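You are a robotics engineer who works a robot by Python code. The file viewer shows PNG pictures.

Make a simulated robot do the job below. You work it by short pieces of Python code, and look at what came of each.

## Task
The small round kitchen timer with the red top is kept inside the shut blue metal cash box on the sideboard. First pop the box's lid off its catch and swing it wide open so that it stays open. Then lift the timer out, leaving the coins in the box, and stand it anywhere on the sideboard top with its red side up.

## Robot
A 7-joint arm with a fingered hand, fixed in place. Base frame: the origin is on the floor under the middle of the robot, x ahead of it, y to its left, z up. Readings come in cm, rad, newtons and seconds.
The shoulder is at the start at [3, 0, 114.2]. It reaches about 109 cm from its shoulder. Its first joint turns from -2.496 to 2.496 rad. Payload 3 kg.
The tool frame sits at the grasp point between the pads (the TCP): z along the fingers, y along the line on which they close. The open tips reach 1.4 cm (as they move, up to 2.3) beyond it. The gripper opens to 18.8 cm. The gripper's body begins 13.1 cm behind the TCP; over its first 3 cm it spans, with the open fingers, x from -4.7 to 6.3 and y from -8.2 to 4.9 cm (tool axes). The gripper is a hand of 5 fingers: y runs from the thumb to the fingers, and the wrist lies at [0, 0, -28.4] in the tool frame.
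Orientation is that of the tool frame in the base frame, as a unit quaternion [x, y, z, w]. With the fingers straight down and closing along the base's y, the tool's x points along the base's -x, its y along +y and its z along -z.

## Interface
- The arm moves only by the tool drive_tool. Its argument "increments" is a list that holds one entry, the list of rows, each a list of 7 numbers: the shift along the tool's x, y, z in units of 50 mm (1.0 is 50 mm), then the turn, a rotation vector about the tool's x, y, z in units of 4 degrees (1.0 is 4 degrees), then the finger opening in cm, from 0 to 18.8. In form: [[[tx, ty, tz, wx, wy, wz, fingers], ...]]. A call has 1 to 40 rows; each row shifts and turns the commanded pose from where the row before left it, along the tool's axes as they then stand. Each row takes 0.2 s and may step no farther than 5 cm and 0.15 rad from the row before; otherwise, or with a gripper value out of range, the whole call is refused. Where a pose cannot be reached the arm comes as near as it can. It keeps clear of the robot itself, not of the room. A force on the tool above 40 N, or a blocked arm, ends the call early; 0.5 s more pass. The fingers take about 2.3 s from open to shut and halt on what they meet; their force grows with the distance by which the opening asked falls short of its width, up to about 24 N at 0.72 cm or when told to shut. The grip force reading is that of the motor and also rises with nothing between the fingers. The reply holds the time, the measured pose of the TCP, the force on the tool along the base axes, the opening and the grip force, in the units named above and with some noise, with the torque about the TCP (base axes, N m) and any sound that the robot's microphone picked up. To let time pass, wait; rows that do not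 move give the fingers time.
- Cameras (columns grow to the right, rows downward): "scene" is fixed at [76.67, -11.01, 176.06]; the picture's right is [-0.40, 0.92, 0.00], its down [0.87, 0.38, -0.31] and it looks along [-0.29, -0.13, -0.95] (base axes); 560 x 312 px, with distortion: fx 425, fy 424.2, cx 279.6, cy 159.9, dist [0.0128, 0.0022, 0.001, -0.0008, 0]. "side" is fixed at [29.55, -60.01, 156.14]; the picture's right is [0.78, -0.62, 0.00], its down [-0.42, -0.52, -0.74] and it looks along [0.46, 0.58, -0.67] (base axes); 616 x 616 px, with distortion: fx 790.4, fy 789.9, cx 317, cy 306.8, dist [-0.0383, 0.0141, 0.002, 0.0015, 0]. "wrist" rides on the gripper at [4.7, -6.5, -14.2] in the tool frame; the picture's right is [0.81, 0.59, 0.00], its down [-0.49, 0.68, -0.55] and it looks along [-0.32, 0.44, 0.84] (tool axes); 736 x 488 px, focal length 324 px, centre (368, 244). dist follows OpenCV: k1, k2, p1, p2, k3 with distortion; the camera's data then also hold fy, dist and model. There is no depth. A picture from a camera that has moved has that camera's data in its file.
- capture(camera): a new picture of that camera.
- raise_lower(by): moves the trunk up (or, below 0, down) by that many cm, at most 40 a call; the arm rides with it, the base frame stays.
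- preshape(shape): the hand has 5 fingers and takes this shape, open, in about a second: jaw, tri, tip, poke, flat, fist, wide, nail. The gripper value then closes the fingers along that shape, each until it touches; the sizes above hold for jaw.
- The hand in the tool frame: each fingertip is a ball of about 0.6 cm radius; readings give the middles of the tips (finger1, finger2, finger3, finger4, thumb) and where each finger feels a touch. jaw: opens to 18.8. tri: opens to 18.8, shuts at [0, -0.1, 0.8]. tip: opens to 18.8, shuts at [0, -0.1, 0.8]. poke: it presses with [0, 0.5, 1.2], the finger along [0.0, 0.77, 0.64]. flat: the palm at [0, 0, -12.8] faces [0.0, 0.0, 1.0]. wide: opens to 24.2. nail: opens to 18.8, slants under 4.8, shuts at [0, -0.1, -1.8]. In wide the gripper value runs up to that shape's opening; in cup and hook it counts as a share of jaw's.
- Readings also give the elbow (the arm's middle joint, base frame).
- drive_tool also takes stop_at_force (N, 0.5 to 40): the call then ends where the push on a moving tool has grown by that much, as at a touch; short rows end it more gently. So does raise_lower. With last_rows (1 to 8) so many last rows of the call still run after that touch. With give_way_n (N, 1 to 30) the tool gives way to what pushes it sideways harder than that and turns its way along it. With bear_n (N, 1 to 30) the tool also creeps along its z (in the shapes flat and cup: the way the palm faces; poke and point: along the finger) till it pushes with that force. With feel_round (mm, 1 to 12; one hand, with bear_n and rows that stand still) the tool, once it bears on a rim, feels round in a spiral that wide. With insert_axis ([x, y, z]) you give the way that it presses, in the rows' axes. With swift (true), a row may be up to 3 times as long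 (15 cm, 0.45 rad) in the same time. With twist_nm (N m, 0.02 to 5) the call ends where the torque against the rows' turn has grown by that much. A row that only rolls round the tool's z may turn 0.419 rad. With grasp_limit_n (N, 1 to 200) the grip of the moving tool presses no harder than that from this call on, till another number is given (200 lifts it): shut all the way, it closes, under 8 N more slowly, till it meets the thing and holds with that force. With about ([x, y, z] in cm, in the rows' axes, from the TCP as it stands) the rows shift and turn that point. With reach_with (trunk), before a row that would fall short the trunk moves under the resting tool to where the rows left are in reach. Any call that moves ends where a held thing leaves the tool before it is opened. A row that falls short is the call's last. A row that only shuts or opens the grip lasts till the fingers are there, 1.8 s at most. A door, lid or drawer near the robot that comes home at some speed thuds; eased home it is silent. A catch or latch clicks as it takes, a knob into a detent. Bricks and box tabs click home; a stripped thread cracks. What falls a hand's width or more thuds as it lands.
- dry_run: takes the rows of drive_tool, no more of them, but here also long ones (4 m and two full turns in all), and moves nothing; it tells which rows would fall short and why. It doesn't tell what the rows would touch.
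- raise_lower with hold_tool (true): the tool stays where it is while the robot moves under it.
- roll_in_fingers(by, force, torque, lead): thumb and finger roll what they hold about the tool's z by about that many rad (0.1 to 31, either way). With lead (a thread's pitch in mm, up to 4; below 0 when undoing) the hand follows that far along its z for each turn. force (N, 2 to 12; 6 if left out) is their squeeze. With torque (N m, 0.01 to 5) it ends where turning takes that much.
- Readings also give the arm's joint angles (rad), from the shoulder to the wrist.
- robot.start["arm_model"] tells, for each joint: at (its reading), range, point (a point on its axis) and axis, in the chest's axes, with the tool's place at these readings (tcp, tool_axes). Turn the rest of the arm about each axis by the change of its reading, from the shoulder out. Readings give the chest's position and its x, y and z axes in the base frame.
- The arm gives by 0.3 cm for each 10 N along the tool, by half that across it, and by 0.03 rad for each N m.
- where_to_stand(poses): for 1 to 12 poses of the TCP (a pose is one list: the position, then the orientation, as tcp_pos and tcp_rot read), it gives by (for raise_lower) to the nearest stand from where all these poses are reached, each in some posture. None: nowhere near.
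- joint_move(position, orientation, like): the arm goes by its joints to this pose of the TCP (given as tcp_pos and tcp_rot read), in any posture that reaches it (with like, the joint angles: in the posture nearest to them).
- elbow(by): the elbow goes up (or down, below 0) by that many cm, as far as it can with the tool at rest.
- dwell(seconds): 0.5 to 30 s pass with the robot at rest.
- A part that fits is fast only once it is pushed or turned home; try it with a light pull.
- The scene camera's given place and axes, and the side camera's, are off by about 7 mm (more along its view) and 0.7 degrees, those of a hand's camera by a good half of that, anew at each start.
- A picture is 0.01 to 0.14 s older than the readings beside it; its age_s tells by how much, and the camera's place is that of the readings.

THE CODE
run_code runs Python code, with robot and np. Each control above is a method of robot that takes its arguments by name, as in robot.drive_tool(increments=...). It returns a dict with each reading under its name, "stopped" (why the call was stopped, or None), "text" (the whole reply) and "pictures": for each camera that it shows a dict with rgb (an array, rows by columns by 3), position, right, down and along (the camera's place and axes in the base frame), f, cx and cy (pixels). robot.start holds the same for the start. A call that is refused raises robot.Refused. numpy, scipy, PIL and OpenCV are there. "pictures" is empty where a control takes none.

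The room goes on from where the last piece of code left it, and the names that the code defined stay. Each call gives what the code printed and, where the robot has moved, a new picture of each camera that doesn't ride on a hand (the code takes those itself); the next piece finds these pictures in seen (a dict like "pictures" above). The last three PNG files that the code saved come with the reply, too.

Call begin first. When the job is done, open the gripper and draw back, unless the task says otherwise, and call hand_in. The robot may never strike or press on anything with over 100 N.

Request:
begin()

```text
The code runs in /workdir/runs/start0.
clock: 0.0
tcp_pos: [55.52, 2.56, 116.3]
tcp_rot: [0.0, 1.0, 0.0, 0.0]
wrist_force: [-0.2, 0.3, 0.6]
torque: [0.01, 0.03, -0.02]
opening: 18.8
grip_force: 0.2
shape: jaw
fingertips: [[9.54, -3.1, 0.82], [5.87, 8.07, 0.75], [-5.88, 8.1, 0.79], [-9.48, -3.11, 0.79], [-0.01, -10.06, 0.87]]
joint angles: [0.168, 0.241, -0.154, 0.222, 0.23, 0.504, -1.545]
elbow: [35.83, 2.23, 153.75]
trunk travel left (down, up): [-25.0, 24.0]
chest position: [-0.14, -0.05, 122.74]
chest axes: [[1.0, 0.0002, 0.0], [-0.0002, 1.0, 0.0], [0.0, 0.0, 1.0]]
at 0 s; pictures: scene, side
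```

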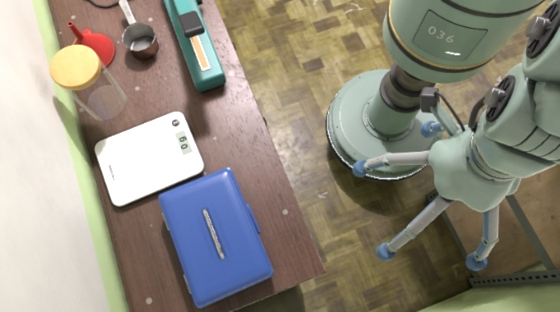

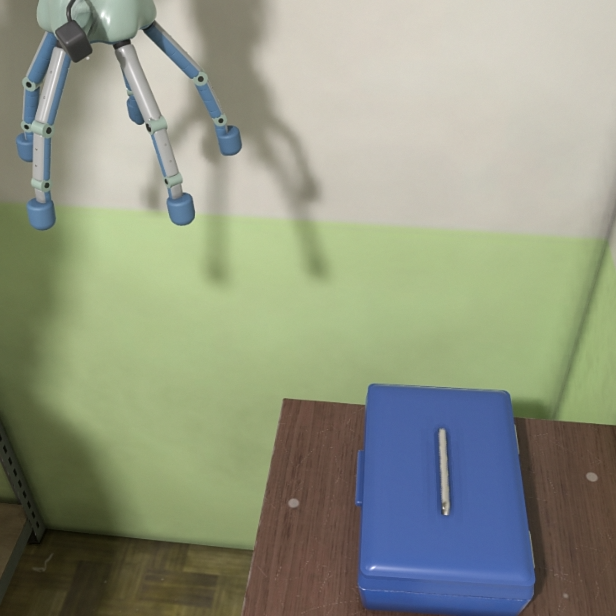

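```python
import numpy as np, cv2
from PIL import Image
print({k:(v if k!='pictures' else None) for k,v in robot.start.items()})
for n,p in robot.start['pictures'].items():
    print(n,{k:v for k,v in p.items() if k!='rgb'})
def save(p,name,s=2,crop=None):
    im=p['rgb']
    if crop: im=im[crop[1]:crop[3],crop[0]:crop[2]]
    im=cv2.resize(im,None,fx=s,fy=s,interpolation=cv2.INTER_CUBIC)
    Image.fromarray(im).save(name)
save(robot.start['pictures']['scene'],'a.png',3)
save(robot.start['pictures']['side'],'b.png',4,(300,360,616,616))
r=robot.capture(camera='wrist')
print(r['text']); 
p=r['pictures']['wrist'];print({k:v for k,v in p.items() if k!='rgb'})
save(p,'c.png',2)
```

```text
{'stopped': None, 'text': 'clock: 0.0\ntcp_pos: [55.52, 2.56, 116.3]\ntcp_rot: [0.0, 1.0, 0.0, 0.0]\nwrist_force: [-0.2, 0.3, 0.6]\ntorque: [0.01, 0.03, -0.02]\nopening: 18.8\ngrip_force: 0.2\nshape: jaw\nfingertips: [[9.54, -3.1, 0.82], [5.87, 8.07, 0.75], [-5.88, 8.1, 0.79], [-9.48, -3.11, 0.79], [-0.01, -10.06, 0.87]]\njoint angles: [0.168, 0.241, -0.154, 0.222, 0.23, 0.504, -1.545]\nelbow: [35.83, 2.23, 153.75]\ntrunk travel left (down, up): [-25.0, 24.0]\nchest position: [-0.14, -0.05, 122.74]\nchest axes: [[1.0, 0.0002, 0.0], [-0.0002, 1.0, 0.0], [0.0, 0.0, 1.0]]', 'clock': 0.0, 'tcp_pos': [55.52, 2.56, 116.3], 'tcp_rot': [0.0, 1.0, 0.0, 0.0], 'wrist_force': [-0.2, 0.3, 0.6], 'torque': [0.01, 0.03, -0.02], 'opening': 18.8, 'grip_force': 0.2, 'shape': 'jaw', 'fingertips': [[9.54, -3.1, 0.82], [5.87, 8.07, 0.75], [-5.88, 8.1, 0.79], [-9.48, -3.11, 0.79], [-0.01, -10.06, 0.87]], 'joint angles': [0.168, 0.241, -0.154, 0.222, 0.23, 0.504, -1.545], 'elbow': [35.83, 2.23, 153.75], 'trunk travel left (down, up)': [-25.0, 24.0], 'chest position': [-0.14, -0.05, 122.74], 'chest axes': [[1.0, 0.0002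, 0.0], [-0.0002, 1.0, 0.0], [0.0, 0.0, 1.0]], 'pictures': None, 'arm_model': {'at': [0.16773, 0.24016, -0.15411, 0.22183, 0.22986, 0.50353, -1.54531], 'range': [[-2.46091, 2.46091], [-0.41888, 0.64577], [-0.62832, 0.62832], [-0.29671, 0.64577], [-2.86234, 2.86234], [-0.68068, 0.68068], [-3.00197, 3.00197]], 'point': [[3.0, 0.0, -8.5], [7.18, -0.71, 11.26], [15.18, -1.12, 20.32], [35.77, 2.23, 31.15], [41.81, 2.38, 30.79], [55.49, 2.72, 21.91], [55.49, 2.72, 15.91]], 'axis': [[0.0, 0.0, -1.0], [0.5007, 2.9579, 0.0], [1.4817, -0.2508, -1.3197], [-0.153, 3.8917, -0.9116], [0.9979, 0.0252, -0.0598], [-0.0759, 2.999, -0.0013], [0.0004, -0.0004, -1.0]], 'slides': [False, False, False, False, False, False, False], 'tcp': [55.5, 2.71, -6.48], 'tool_axes': [[-1.0, 0.0001, -0.0004], [0.0001, 1.0, -0.0004], [0.0004, -0.0004, -1.0]]}}
scene {'position': array([ 76.67, -11.01, 176.06]), 'right': array([-0.3994,  0.9168,  0.    ]), 'down': array([ 0.8706,  0.3792, -0.3134]), 'along': array([-0.2873, -0.1251, -0.9496]), 'f': 425.0, 'cx': 279.6, 'cy': 159.9, 'fy': 424.2, 'dist': array([ 0.0128,  0.0022,  0.001 , -0.0008,  0.    ]), 'model': 'radial', 'age_s': 0.054}
wrist {'position': array([ 50.83,  -3.84, 130.23]), 'right': array([-8.089e-01,  5.880e-01, -1.000e-04]), 'down': array([0.4926, 0.6776, 0.546 ]), 'along': array([ 0.3211,  0.4416, -0.8378]), 'f': 323.9, 'cx': 368.0, 'cy': 244.0, 'age_s': 0.023}
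side {'position': array([ 29.55, -60.01, 156.14]), 'right': array([ 0.7833, -0.6216,  0.    ]), 'down': array([-0.4158, -0.524 , -0.7433]), 'along': array([ 0.4621,  0.5823, -0.6689]), 'f': 790.4, 'cx': 317.0, 'cy': 306.8, 'fy': 789.9, 'dist': array([-0.0383,  0.0141,  0.002 ,  0.0015,  0.    ]), 'model': 'radial', 'age_s': 0.12}
taken
{'position': array([ 50.83,  -3.84, 130.23]), 'right': array([-8.089e-01,  5.880e-01, -1.000e-04]), 'down': array([0.4926, 0.6776, 0.546 ]), 'along': array([ 0.3211,  0.4416, -0.8378]), 'f': 323.9, 'cx': 368.0, 'cy': 244.0, 'age_s': 0.023}
at 0 s; pictures: a.png, b.png, c.png
```

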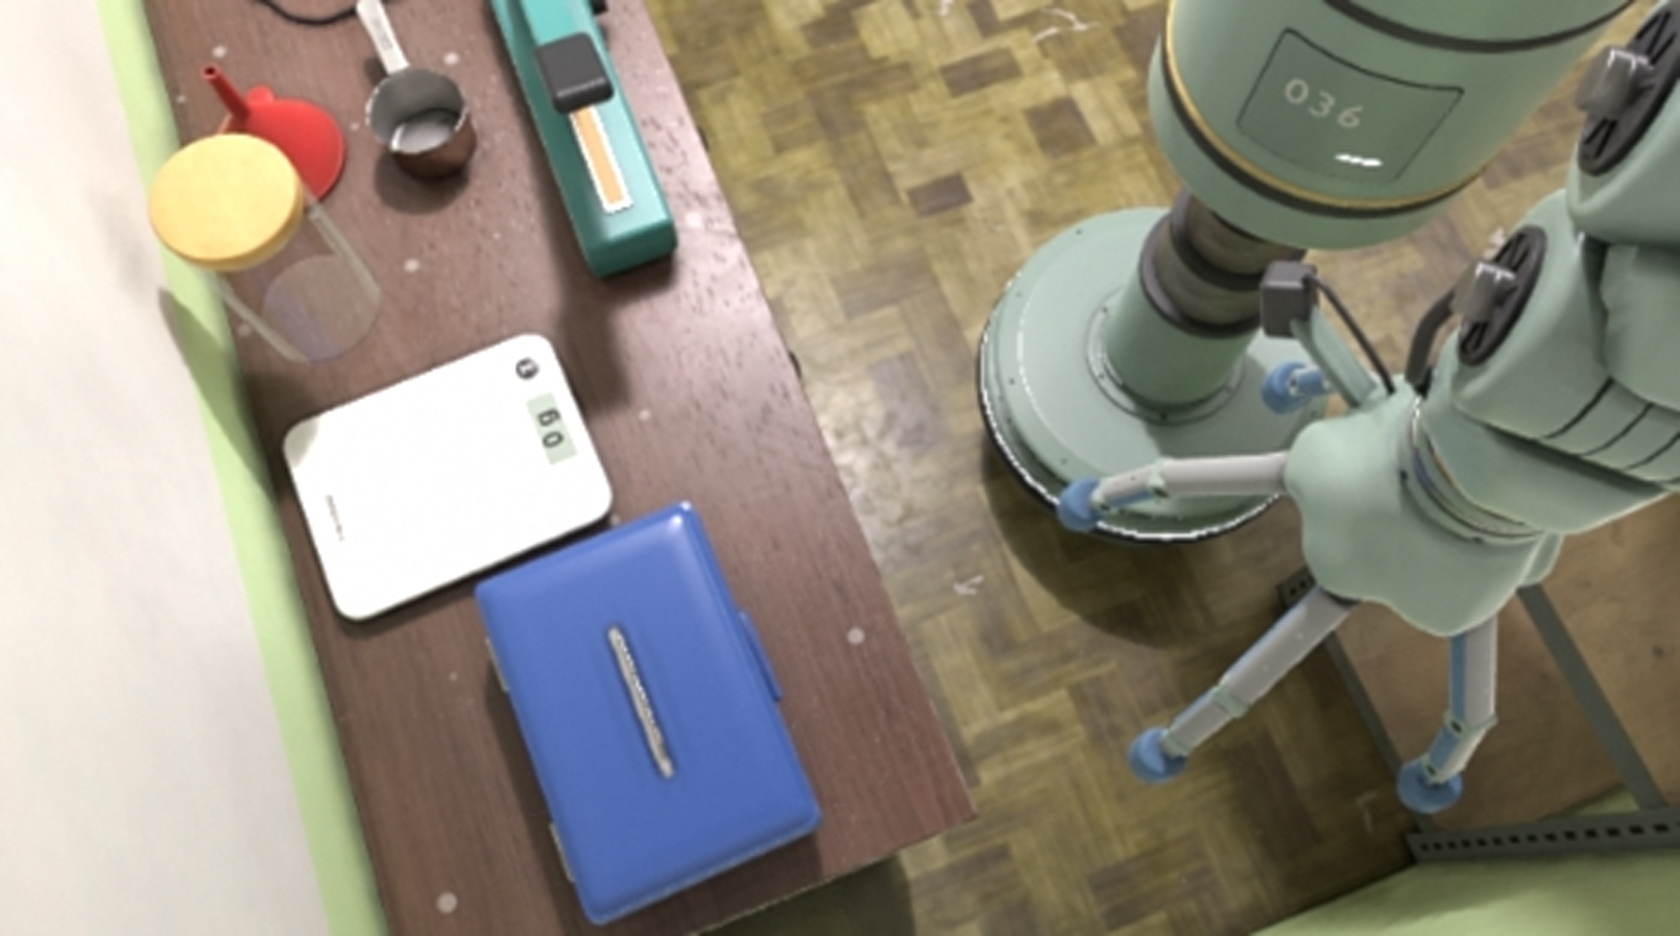

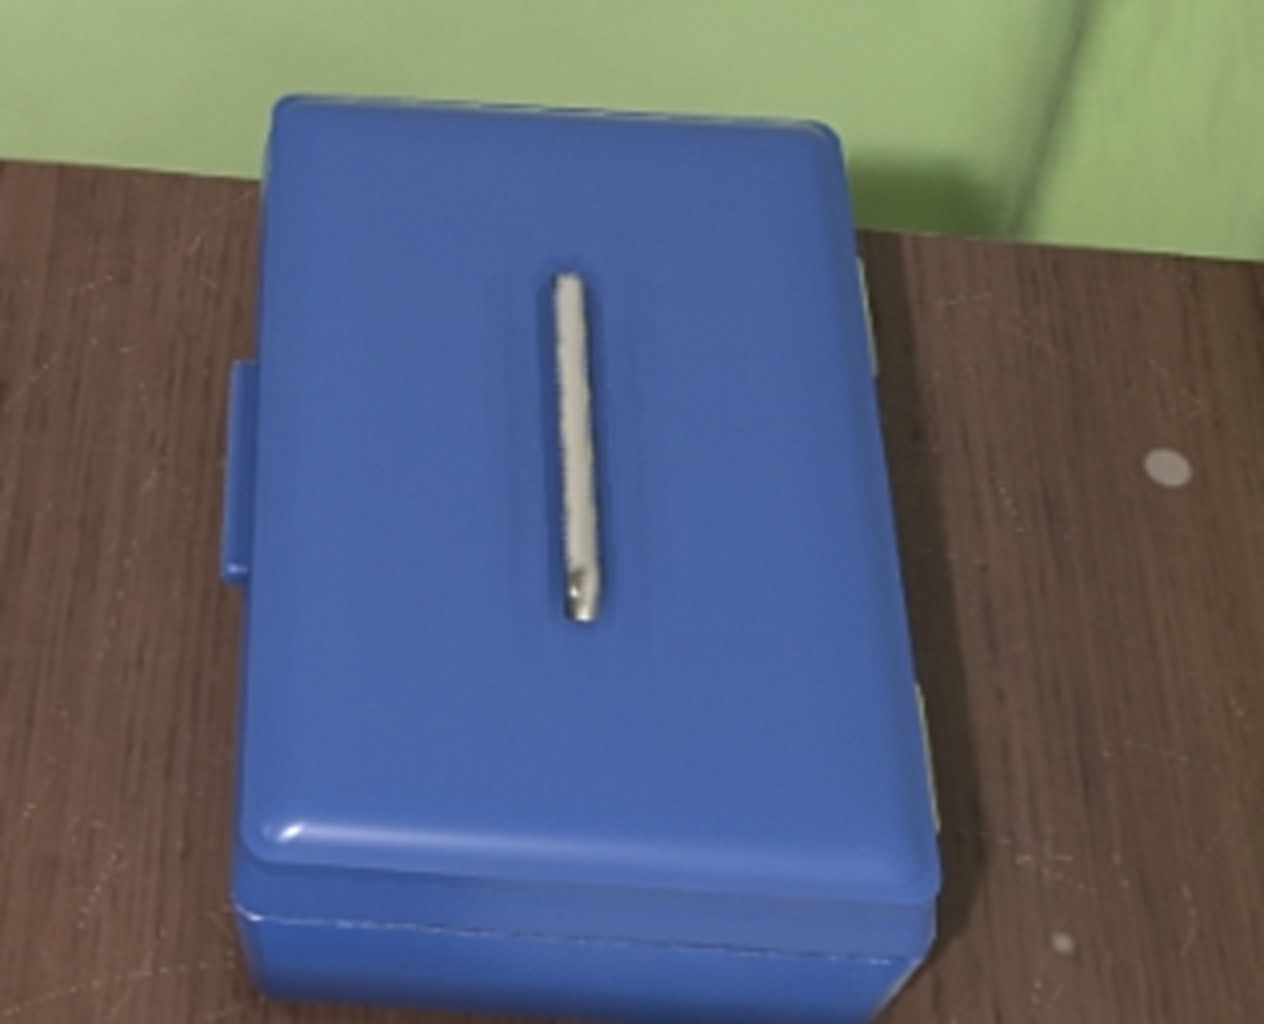

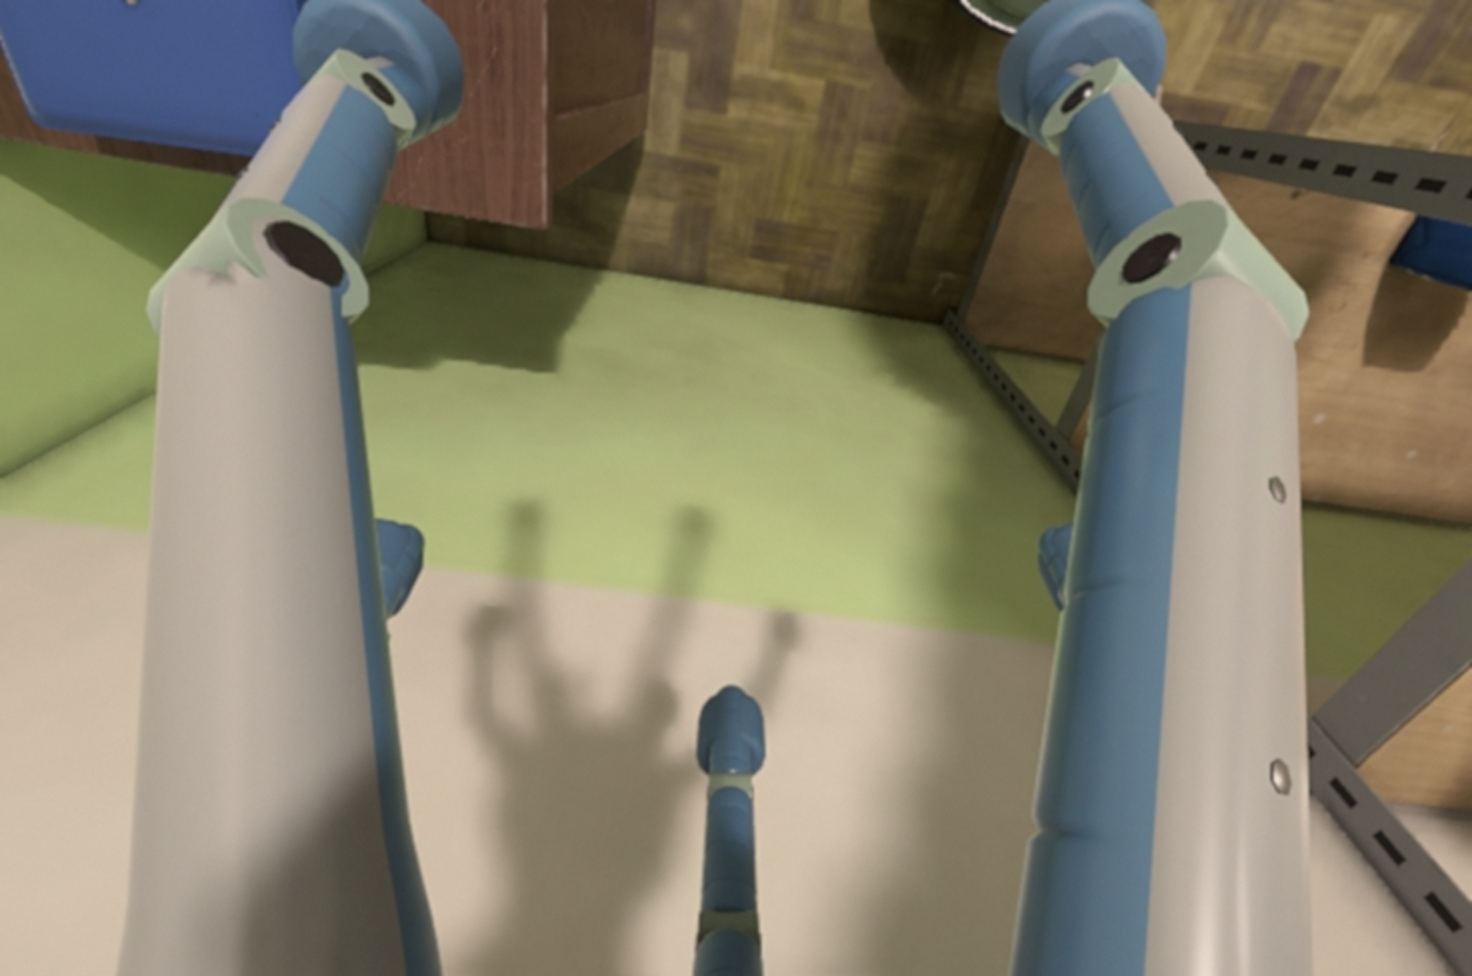

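```python
from scipy.spatial.transform import Rotation as Rot
def ray(p,u,v):
    f=p['f'];fy=p.get('fy',f)
    K=np.array([[f,0,p['cx']],[0,fy,p['cy']],[0,0,1.]])
    d=p.get('dist',np.zeros(5))
    x,y=cv2.undistortPoints(np.array([[[u,v]]],float),K,np.array(d,float))[0,0]
    r=x*np.array(p['right'])+y*np.array(p['down'])+np.array(p['along'])
    return np.array(p['position'],float),r/np.linalg.norm(r)
def proj(p,X):
    X=np.atleast_2d(X)-p['position']
    c=np.stack([X@p['right'],X@p['down'],X@p['along']],1)
    f=p['f'];fy=p.get('fy',f)
    K=np.array([[f,0,p['cx']],[0,fy,p['cy']],[0,0,1.]])
    return cv2.projectPoints(c,np.zeros(3),np.zeros(3),K,np.array(p.get('dist',np.zeros(5)),float))[0][:,0]
def tri(*obs):
    A=np.zeros((3,3));b=np.zeros(3);rs=[]
    for p,u,v in obs:
        o,d=ray(p,u,v);M=np.eye(3)-np.outer(d,d);A+=M;b+=M@o;rs.append((o,M))
    X=np.linalg.solve(A,b)
    return X.round(2),[round(float(np.linalg.norm(M@(X-o))),2) for o,M in rs]
def onz(p,u,v,z):
    o,d=ray(p,u,v);return (o+d*(z-o[2])/d[2]).round(2)
S0=robot.start['pictures']['scene'];D0=robot.start['pictures']['side'];W0=p
def s(u,v):return (S0,(u+.5)/3-.5,(v+.5)/3-.5)
def d(u,v):return (D0,300+(u+.5)/4-.5,360+(v+.5)/4-.5)
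print('table corner',tri(s(975,817),(D0,283.5,398.5)),tri(s(975,817),(D0,283.5,398.5),(W0,273,113)))
print('spot1',tri(s(855,636),(D0,293.5,503)))
print('spot2',tri(s(447,902),d(1167,467)))
print('spot3',tri(s(453,677),d(1063,942)))
print('handle far',tri(s(668,773),d(567,277)))
print('handle near',tri(s(615,632),d(583,600)))
print('tab far',tri(s(781,697),d(234,364)))
print('tab near',tri(s(746,613),d(226,576)))
print('c far front',tri(s(815,822),d(283,102)))
print('c far back',tri(s(597,918),d(832,128)))
print('c near front',tri(s(687,506),d(250,852)))
print('c near back',tri(s(480,588),d(932,892)))
print('hinge far a',tri(s(573,880),d(860,260)),tri(s(552,825),d(876,372)))
print('hinge near',tri(s(507,690),d(920,688)),tri(s(487,638),d(938,830)))
```

```text
table corner (array([67.65, -4.55, 80.07]), [0.36, 0.36]) (array([67.76, -4.34, 79.89]), [0.4, 0.41, 0.3])
spot1 (array([ 59.  , -17.9 ,  80.35]), [0.46, 0.46])
spot2 (array([ 87.96, -36.76,  80.74]), [0.36, 0.36])
spot3 (array([ 73.82, -44.21,  80.77]), [0.41, 0.41])
handle far (array([ 74.03, -25.09,  88.8 ]), [0.39, 0.39])
handle near (array([ 66.93, -32.65,  88.95]), [0.43, 0.43])
tab far (array([ 66.16, -20.46,  86.67]), [0.4, 0.4])
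tab near (array([ 61.69, -25.31,  86.34]), [0.44, 0.44])
c far front (array([ 72.94, -14.78,  87.74]), [0.34, 0.34])
c far back (array([ 84.24, -25.5 ,  88.1 ]), [0.54, 0.54])
c near front (array([ 56.47, -32.26,  87.9 ]), [0.4, 0.4])
c near back (array([ 67.87, -43.  ,  88.36]), [0.52, 0.52])
hinge far a (array([ 82.84, -28.36,  85.95]), [0.45, 0.45]) (array([ 80.21, -31.3 ,  85.92]), [0.41, 0.41])
hinge near (array([ 73.35, -38.56,  85.96]), [0.5, 0.5]) (array([ 70.6 , -41.52,  86.11]), [0.43, 0.43])
at 0 s; pictures: none, as the robot has not moved
```

```python
from scipy.spatial.transform import Slerp
st={'r':robot.start,'open':18.8}
def upd(r):
    st['r']=r;return r
def cur():
    r=st['r'];return np.array(r['tcp_pos'],float),Rot.from_quat(r['tcp_rot'])
def rows_from(poses,p0=None,R0=None):
    if p0 is None:p0,R0=cur()
    rows=[]
    for P,R,o in poses:
        t=R0.inv().apply(np.array(P)-p0)/5.0
        w=(R0.inv()*R).as_rotvec()/np.radians(4)
        rows.append([float(x) for x in (*t,*w,o)]);p0=np.array(P,float);R0=R
    return rows
def interp(p0,R0,P,R,o,step=2.5,rstep=0.1):
    P=np.array(P,float)
    n=int(max(1,np.ceil(np.linalg.norm(P-p0)/step),np.ceil((R0.inv()*R).magnitude()/rstep)))
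    sl=Slerp([0,1],Rot.concatenate([R0,R]))
    return [(p0+(P-p0)*(i/n),sl(i/n),o) for i in range(1,n+1)]
def brief(r):
    print({k:r.get(k) for k in ('stopped','clock','tcp_pos','tcp_rot','wrist_force','torque','opening','grip_force')})
    for l in r['text'].split('\n'):
        if not l.startswith(('clock','tcp_','wrist_force','torque','opening','grip_force','chest','shape','trunk')):print('  ',l)
def goto(P,R=None,o=None,step=2.5,rstep=0.1,quiet=False,**kw):
    p0,R0=cur()
    if R is None:R=R0
    if o is None:o=st['open']
    st['open']=o
    rows=rows_from(interp(p0,R0,P,R,o,step,rstep))
    for i in range(0,len(rows),40):
        r=upd(robot.drive_tool(increments=[rows[i:i+40]],**kw))
        if r['stopped']:break
    if not quiet:brief(r)
    return r
def dry(wps):
    p0,R0=cur();rows=rows_from([(P,R,st['open']) for P,R in wps])
    r=robot.dry_run(increments=[rows]);print(r['text']);return r
def frame(z,y):
    z=np.array(z,float);z/=np.linalg.norm(z);y=np.array(y,float);y=y-z*(y@z);y/=np.linalg.norm(y)
    return Rot.from_matrix(np.stack([np.cross(y,z),y,z],1))
a=np.radians(46.7)
e1=np.array([np.cos(a),np.sin(a),0]);e2=np.array([-np.sin(a),np.cos(a),0]);e3=np.array([0,0,1.])
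O=np.array([70.4,-28.9,0])
def B(u,v,z):return O+u*e1+v*e2+z*e3
def toB(X):X=np.array(X)-O;return np.array([X@e1,X@e2,X@e3]).round(2)
for nme,X in dict(tc=[67.7,-4.5,80],tabf=[66.16,-20.46,86.67],tabn=[61.69,-25.31,86.34],cff=[72.94,-14.78,87.74],cfb=[84.24,-25.5,88.1],cnf=[56.47,-32.26,87.9],cnb=[67.87,-43,88.36],h1=[82.84,-28.36,85.95],h2=[70.6,-41.52,86.11]).items():print(nme,toB(X))
for uv in [(385,930),(270,470),(150,20),(640,0),(690,935)]:print('edge',uv,toB(onz(*s(*uv),80.4)))
for uv in [(283,440),(540,335),(612,505),(350,620),(600,275),(677,245),(320,360)]:print('obj',uv,toB(onz(*s(*uv),82)))
r=upd(robot.preshape(shape='tip'));brief(r)
r=goto(cur()[0],o=3)
save(robot.capture(camera='wrist')['pictures']['wrist'],'c.png',1.5)
save(robot.capture(camera='side')['pictures']['side'],'b.png',3,(0,0,330,300))
```

```text
tc [15.91 18.7  80.  ]
tabf [ 3.23  8.87 86.67]
tabn [-3.36  8.8  86.34]
cff [12.02  7.84 87.74]
cfb [11.97 -7.74 88.1 ]
cnf [-12.     7.83  87.9 ]
cnb [-12.    -7.83  88.36]
h1 [ 8.92 -8.68 85.95]
h2 [-9.05 -8.8  86.11]
edge (385, 930) [  6.39 -22.46  80.4 ]
edge (270, 470) [-30.23 -20.88  80.4 ]
edge (150, 20) [-75.76 -19.31  80.4 ]
edge (640, 0) [-60.8   21.58  80.4 ]
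edge (690, 935) [15.2  -2.86 80.4 ]
obj (283, 440) [-31.46 -18.8   82.  ]
obj (540, 335) [-32.13   2.57  82.  ]
obj (612, 505) [-16.31   2.99  82.  ]
obj (350, 620) [-15.53 -18.07  82.  ]
obj (600, 275) [-35.31   8.85  82.  ]
obj (677, 245) [-35.42  15.63  82.  ]
obj (320, 360) [-36.94 -14.28  82.  ]
{'stopped': None, 'clock': 0.9, 'tcp_pos': [55.53, 2.55, 116.3], 'tcp_rot': [0.0, 1.0, 0.0, 0.0], 'wrist_force': [0.8, -0.6, 0.7], 'torque': [-0.03, 0.01, -0.03], 'opening': 18.8, 'grip_force': 0.1}
   fingertips: [[13.66, -4.42, -1.77], [5.87, 8.07, 0.75], [-5.88, 8.1, 0.79], [-13.67, -4.52, -1.72], [-0.01, -10.06, 0.87]]
   joint angles: [0.168, 0.241, -0.154, 0.222, 0.23, 0.503, -1.545]
   elbow: [35.83, 2.23, 153.75]
{'stopped': None, 'clock': 4.0, 'tcp_pos': [55.53, 2.55, 116.31], 'tcp_rot': [0.0, 1.0, 0.0, 0.0], 'wrist_force': [-0.8, -0.2, 0.4], 'torque': [0.04, -0.02, -0.01], 'opening': 2.86, 'grip_force': 0.1}
   mean force: [0.08, -0.01, 0.12]
   fingertips: [[13.35, -4.29, -1.4], [1.14, 1.63, 0.74], [-1.04, 1.6, 0.7], [-13.44, -4.32, -1.42], [0.01, -1.99, 0.67]]
   joint angles: [0.168, 0.241, -0.154, 0.222, 0.23, 0.503, -1.545]
   elbow: [35.83, 2.23, 153.75]
   joints allow a turn about the tool's z of: [4.538, -1.396]
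at 4 s; pictures: scene, side, c.png, b.png
```

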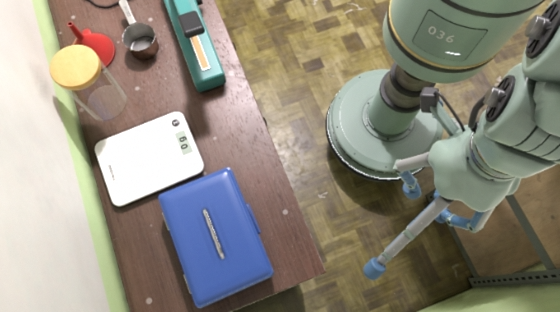

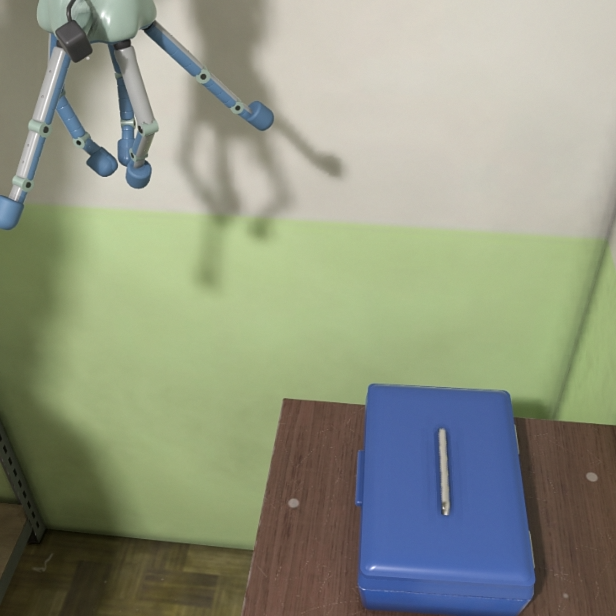

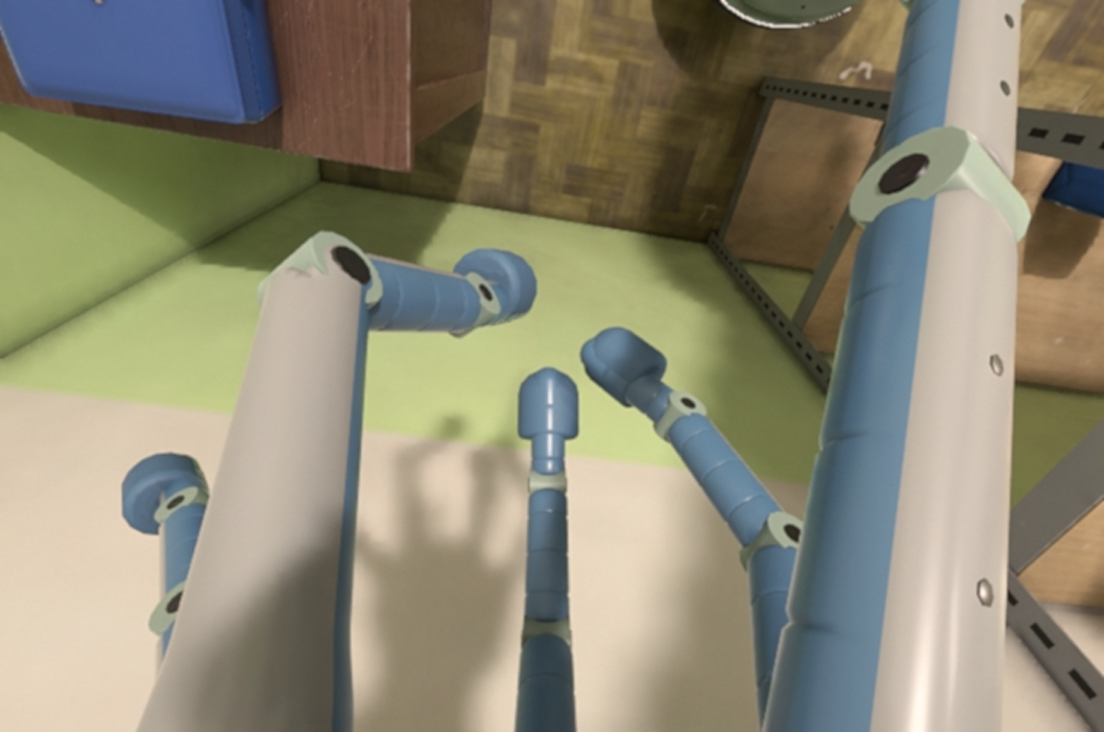

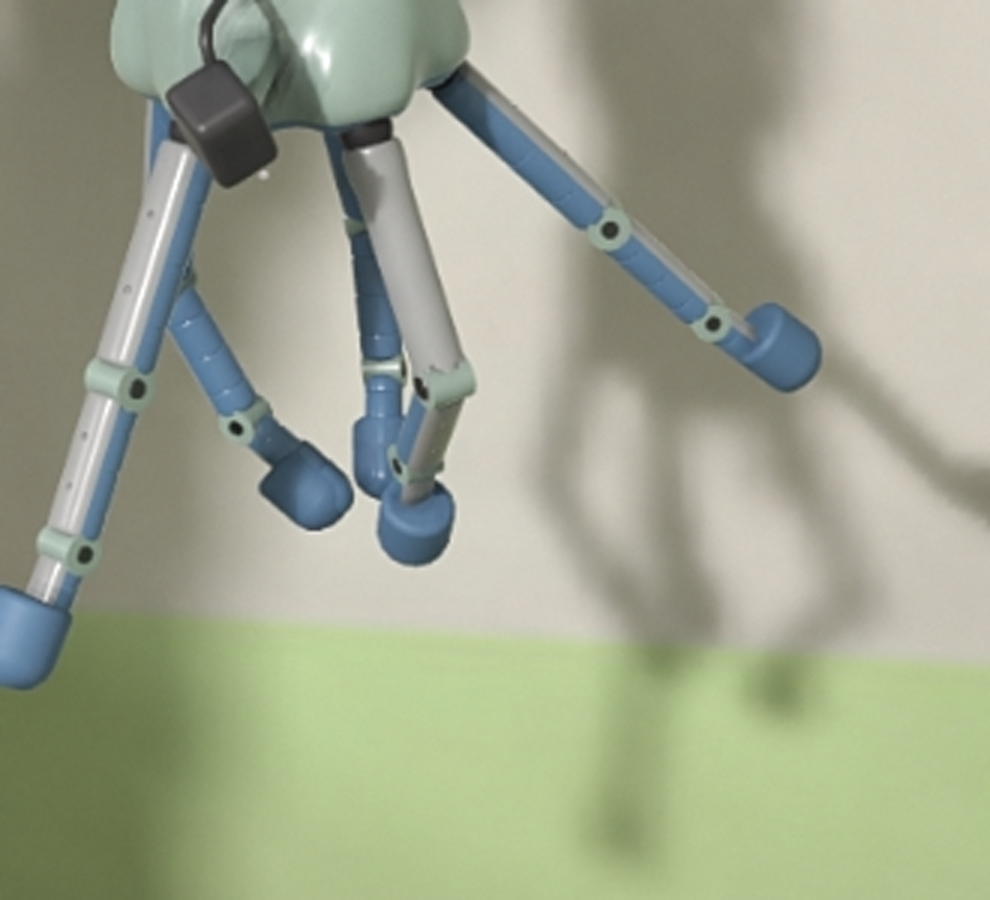

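```python
def RT(dn,flip=False,yaw=0):
    t=np.radians(dn);h=Rot.from_euler('z',yaw,degrees=True).apply(-e2)
    z=h*np.cos(t)-e3*np.sin(t);y=h*np.sin(t)+e3*np.cos(t)
    return frame(z,-y if flip else y)
for fl in (False,True):
    print('flip',fl)
    dry([(B(0,22,112),RT(90,fl)),(B(0,16,97),RT(35,fl)),(B(0,9,85),RT(25,fl)),(B(0,3,97),RT(40,fl)),(B(0,-9,103),RT(60,fl)),(B(0,-14,102),RT(70,fl)),(B(0,0,105),RT(90,fl)),(B(0,0,83),RT(90,fl))])
```

```text
flip False
would fall short: row 5, 6, 7, 8 (row 5: joint 5 at its end (1 is at the shoulder); short by 1.1 cm and 0.035 rad; no clear posture reaches the last pose from here; it does with the tool turned by [0.017, -0.524, 0.0] rad about the base axes; with reach_with the robot looks for a place from which the rows are in reach)
fingertips at the last pose, as now bent (base frame): [[76.4, -16.1, 84.3], [72.3, -29.1, 82.2], [70.8, -30.7, 82.2], [58.1, -35.6, 84.3], [68.9, -27.4, 82.2]]
flip True
would fall short: row 5, 6, 7, 8 (row 5: the arm can't take that pose from this posture; short by 0.9 cm and 0.017 rad; no clear posture reaches the last pose from here; it does with the tool turned by [-0.367, -0.384, 0.0] rad about the base axes; with reach_with the robot looks for a place from which the rows are in reach)
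fingertips at the last pose, as now bent (base frame): [[64.3, -41.5, 84.3], [68.5, -28.5, 82.2], [70.0, -26.9, 82.2], [82.7, -22.0, 84.3], [71.8, -30.1, 82.2]]
at 4 s; pictures: scene, side
```

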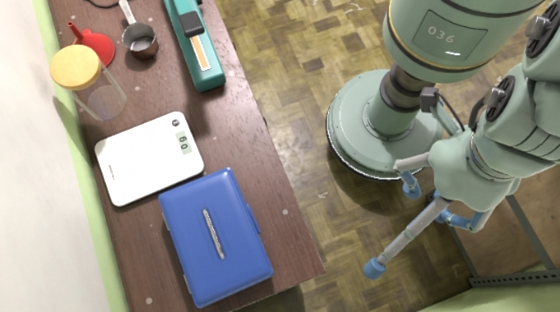

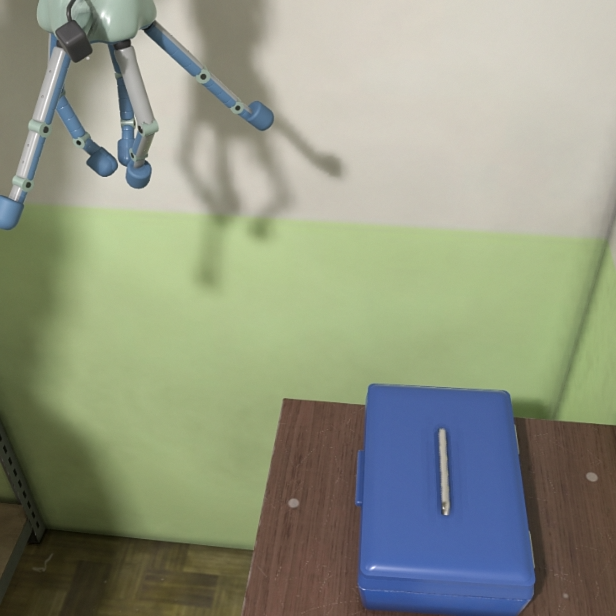

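```python
AM=robot.start['arm_model']
q0=np.array(AM['at']);rng=np.array(AM['range']);pts=np.array(AM['point']);axs=np.array(AM['axis'])
def fk(q,chest=np.array([-0.14,-0.05,122.74]),links=False):
    R=Rot.identity();t=np.zeros(3);L=[]
    for i in range(7):
        L.append(R.apply(pts[i])+t+chest)
        Ri=Rot.from_rotvec(axs[i]*(q[i]-q0[i]))
        ti=pts[i]-Ri.apply(pts[i])
        t=R.apply(ti)+t;R=R*Ri
    P=R.apply(AM['tcp'])+t+chest;Rt=R*Rot.from_matrix(np.array(AM['tool_axes']).T)
    return (P,Rt,L) if links else (P,Rt)
def pose(P,R):return [*map(float,P),*map(float,R.as_quat())]
for nm,(P,R) in dict(a=(B(0,9,85),RT(25)),b=(B(0,-9,103),RT(45)),b2=(B(0,-14,102),RT(45)),c=(B(0,0,83),RT(90)),d=(B(0,0,83),RT(75)),e=(B(0,0,100),RT(90)),f=(B(-20,12,83),RT(90))).items():
    print(nm,robot.where_to_stand(poses=[pose(P,R)])['text'])
```

```text
a by: 0.0
b by: 0.0
b2 by: 0.0
c by: None
d by: None
e by: None
f by: 0.0
at 4 s; pictures: scene, side
```

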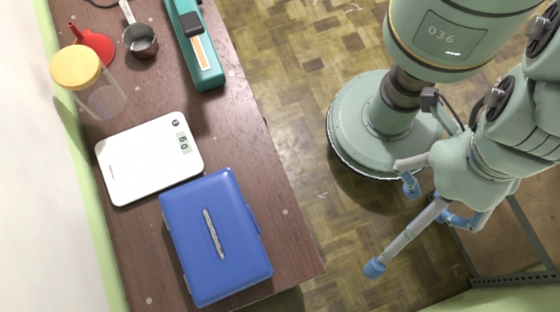

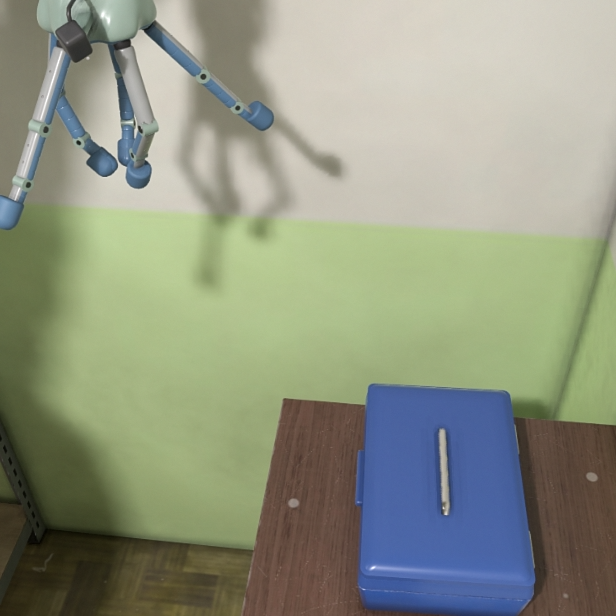

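```python
def RL(P,lean,roll=0):
    h=np.array([P[0]-3,P[1],0]);h/=np.linalg.norm(h);t=np.radians(lean)
    z=h*np.sin(t)-e3*np.cos(t)
    return frame(z,h)*Rot.from_euler('z',roll,degrees=True)
for u,v in [(0,0),(-6,0),(6,0)]:
    for lean in (5,10,15,20,25,30,35):
        P=B(u,v,83)
        print(u,v,lean,robot.where_to_stand(poses=[pose(P,RL(P,lean))])['text'])
```

```text
0 0 5 by: None
0 0 10 by: None
0 0 15 by: -10.0
0 0 20 by: 0.0
0 0 25 by: 0.0
0 0 30 by: 0.0
0 0 35 by: 0.0
-6 0 5 by: None
-6 0 10 by: None
-6 0 15 by: 0.0
-6 0 20 by: 0.0
-6 0 25 by: 0.0
-6 0 30 by: 0.0
-6 0 35 by: 0.0
6 0 5 by: None
6 0 10 by: None
6 0 15 by: None
6 0 20 by: -10.0
6 0 25 by: 0.0
6 0 30 by: 0.0
6 0 35 by: 0.0
at 4 s; pictures: scene, side
```

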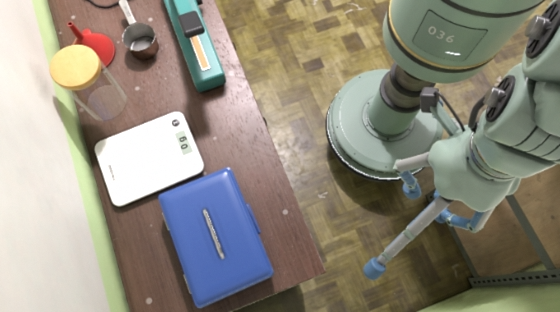

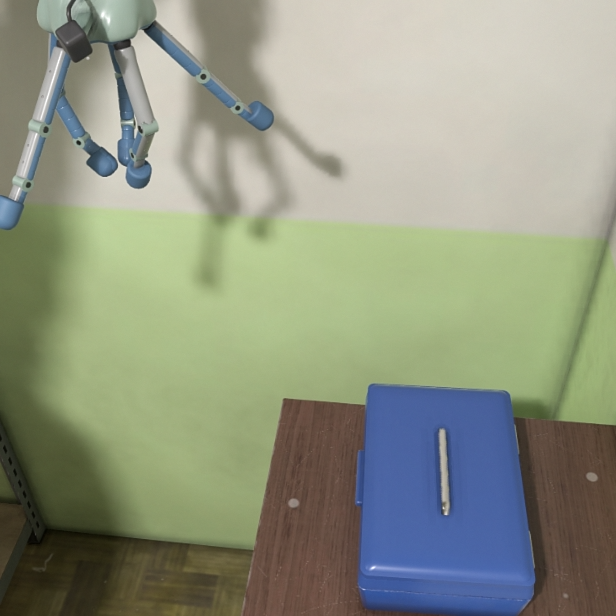

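```python
r=goto(B(0,22,112),RT(75),rstep=0.12)
r=goto(B(0,16,98),RT(35))
W1=robot.capture(camera='wrist')['pictures']['wrist'];save(W1,'c.png',2)
```

```text
{'stopped': None, 'clock': 8.7, 'tcp_pos': [54.36, -13.71, 111.95], 'tcp_rot': [0.911, 0.392, 0.053, 0.12], 'wrist_force': [-0.2, 0.6, -0.9], 'torque': [-0.01, -0.06, -0.03], 'opening': 2.94, 'grip_force': 0.1}
   fingertips: [[13.72, -4.48, -1.67], [1.28, 1.69, 0.8], [-1.29, 1.72, 0.81], [-13.69, -4.4, -1.76], [-0.02, -2.2, 0.81]]
   joint angles: [0.49, 0.164, -0.316, 0.363, 0.492, 0.311, 0.396]
   elbow: [32.25, -0.94, 152.99]
   joints allow a turn about the tool's z of: [2.618, -3.84]
{'stopped': None, 'clock': 10.6, 'tcp_pos': [58.53, -18.02, 97.93], 'tcp_rot': [0.814, 0.352, 0.181, 0.425], 'wrist_force': [0.3, 0.5, 0.6], 'torque': [0.0, -0.04, 0.01], 'opening': 2.91, 'grip_force': 0.1}
   fingertips: [[13.72, -4.48, -1.67], [1.28, 1.69, 0.8], [-1.29, 1.72, 0.81], [-13.64, -4.47, -1.69], [-0.02, -2.2, 0.81]]
   joint angles: [0.185, 0.309, -0.55, 0.524, 1.147, -0.145, 0.461]
   elbow: [33.66, 10.48, 132.72]
   joints allow a turn about the tool's z of: [3.665, -3.491]
at 11 s; pictures: scene, side, c.png
```

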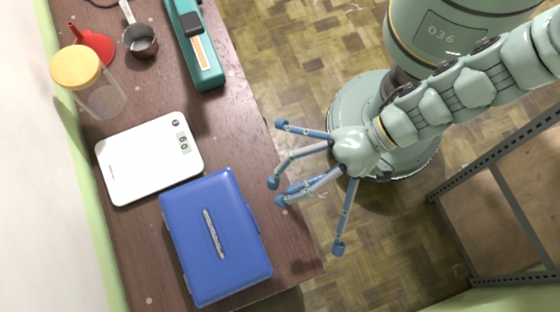

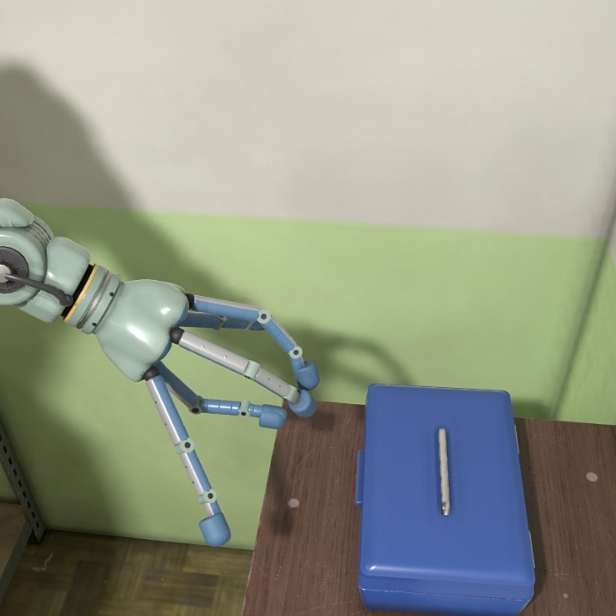

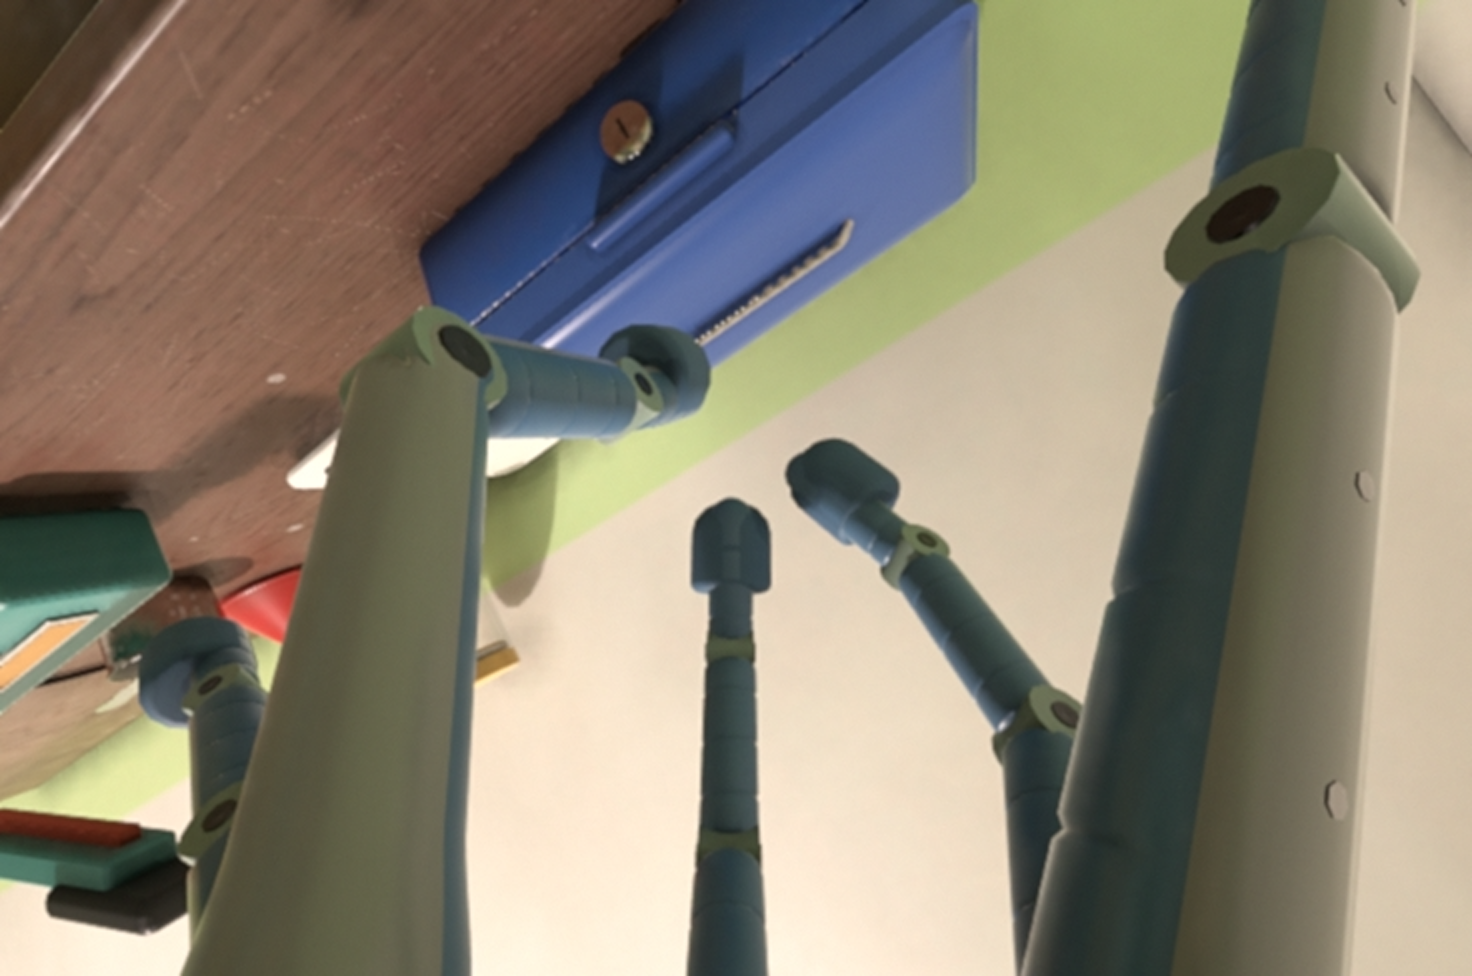

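```python
def virt(p,target,f=1500,W=1100,H=700,up=e3):
    al=np.array(target)-p['position'];al/=np.linalg.norm(al)
    ri=np.cross(al,up);ri/=np.linalg.norm(ri);dn=np.cross(al,ri)
    q=dict(position=p['position'],right=ri,down=dn,along=al,f=f,cx=W/2,cy=H/2)
    uu,vv=np.meshgrid(np.arange(W),np.arange(H))
    D=((uu-W/2)/f)[...,None]*ri+((vv-H/2)/f)[...,None]*dn+al
    m=proj(p,D.reshape(-1,3)+p['position']).reshape(H,W,2).astype(np.float32)
    q['rgb']=cv2.remap(p['rgb'],m[...,0],m[...,1],cv2.INTER_CUBIC)
    return q
def sv(q,name,g=1.0):
    im=(255*(q['rgb']/255.)**g).astype(np.uint8);Image.fromarray(im).save(name)
V1=virt(W1,B(0,8,85),1000);sv(V1,'a.png',0.7)
r=goto(B(-3,17,90),RT(25))
W2=robot.capture(camera='wrist')['pictures']['wrist']
V2=virt(W2,B(0,8,85),1000);sv(V2,'b.png',0.7)
```

```text
{'stopped': None, 'clock': 11.9, 'tcp_pos': [56.15, -19.25, 90.0], 'tcp_rot': [0.774, 0.336, 0.215, 0.491], 'wrist_force': [-0.4, -0.6, -1.1], 'torque': [0.02, -0.03, 0.04], 'opening': 2.91, 'grip_force': 0.0}
   fingertips: [[13.72, -4.48, -1.67], [1.28, 1.69, 0.8], [-1.29, 1.72, 0.81], [-13.64, -4.47, -1.69], [-0.02, -2.2, 0.81]]
   joint angles: [0.18, 0.463, -0.435, 0.504, 1.229, -0.36, 0.396]
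   elbow: [35.85, 8.08, 122.5]
   joints allow a turn about the tool's z of: [2.618, -3.316]
at 12 s; pictures: scene, side, a.png, b.png
```

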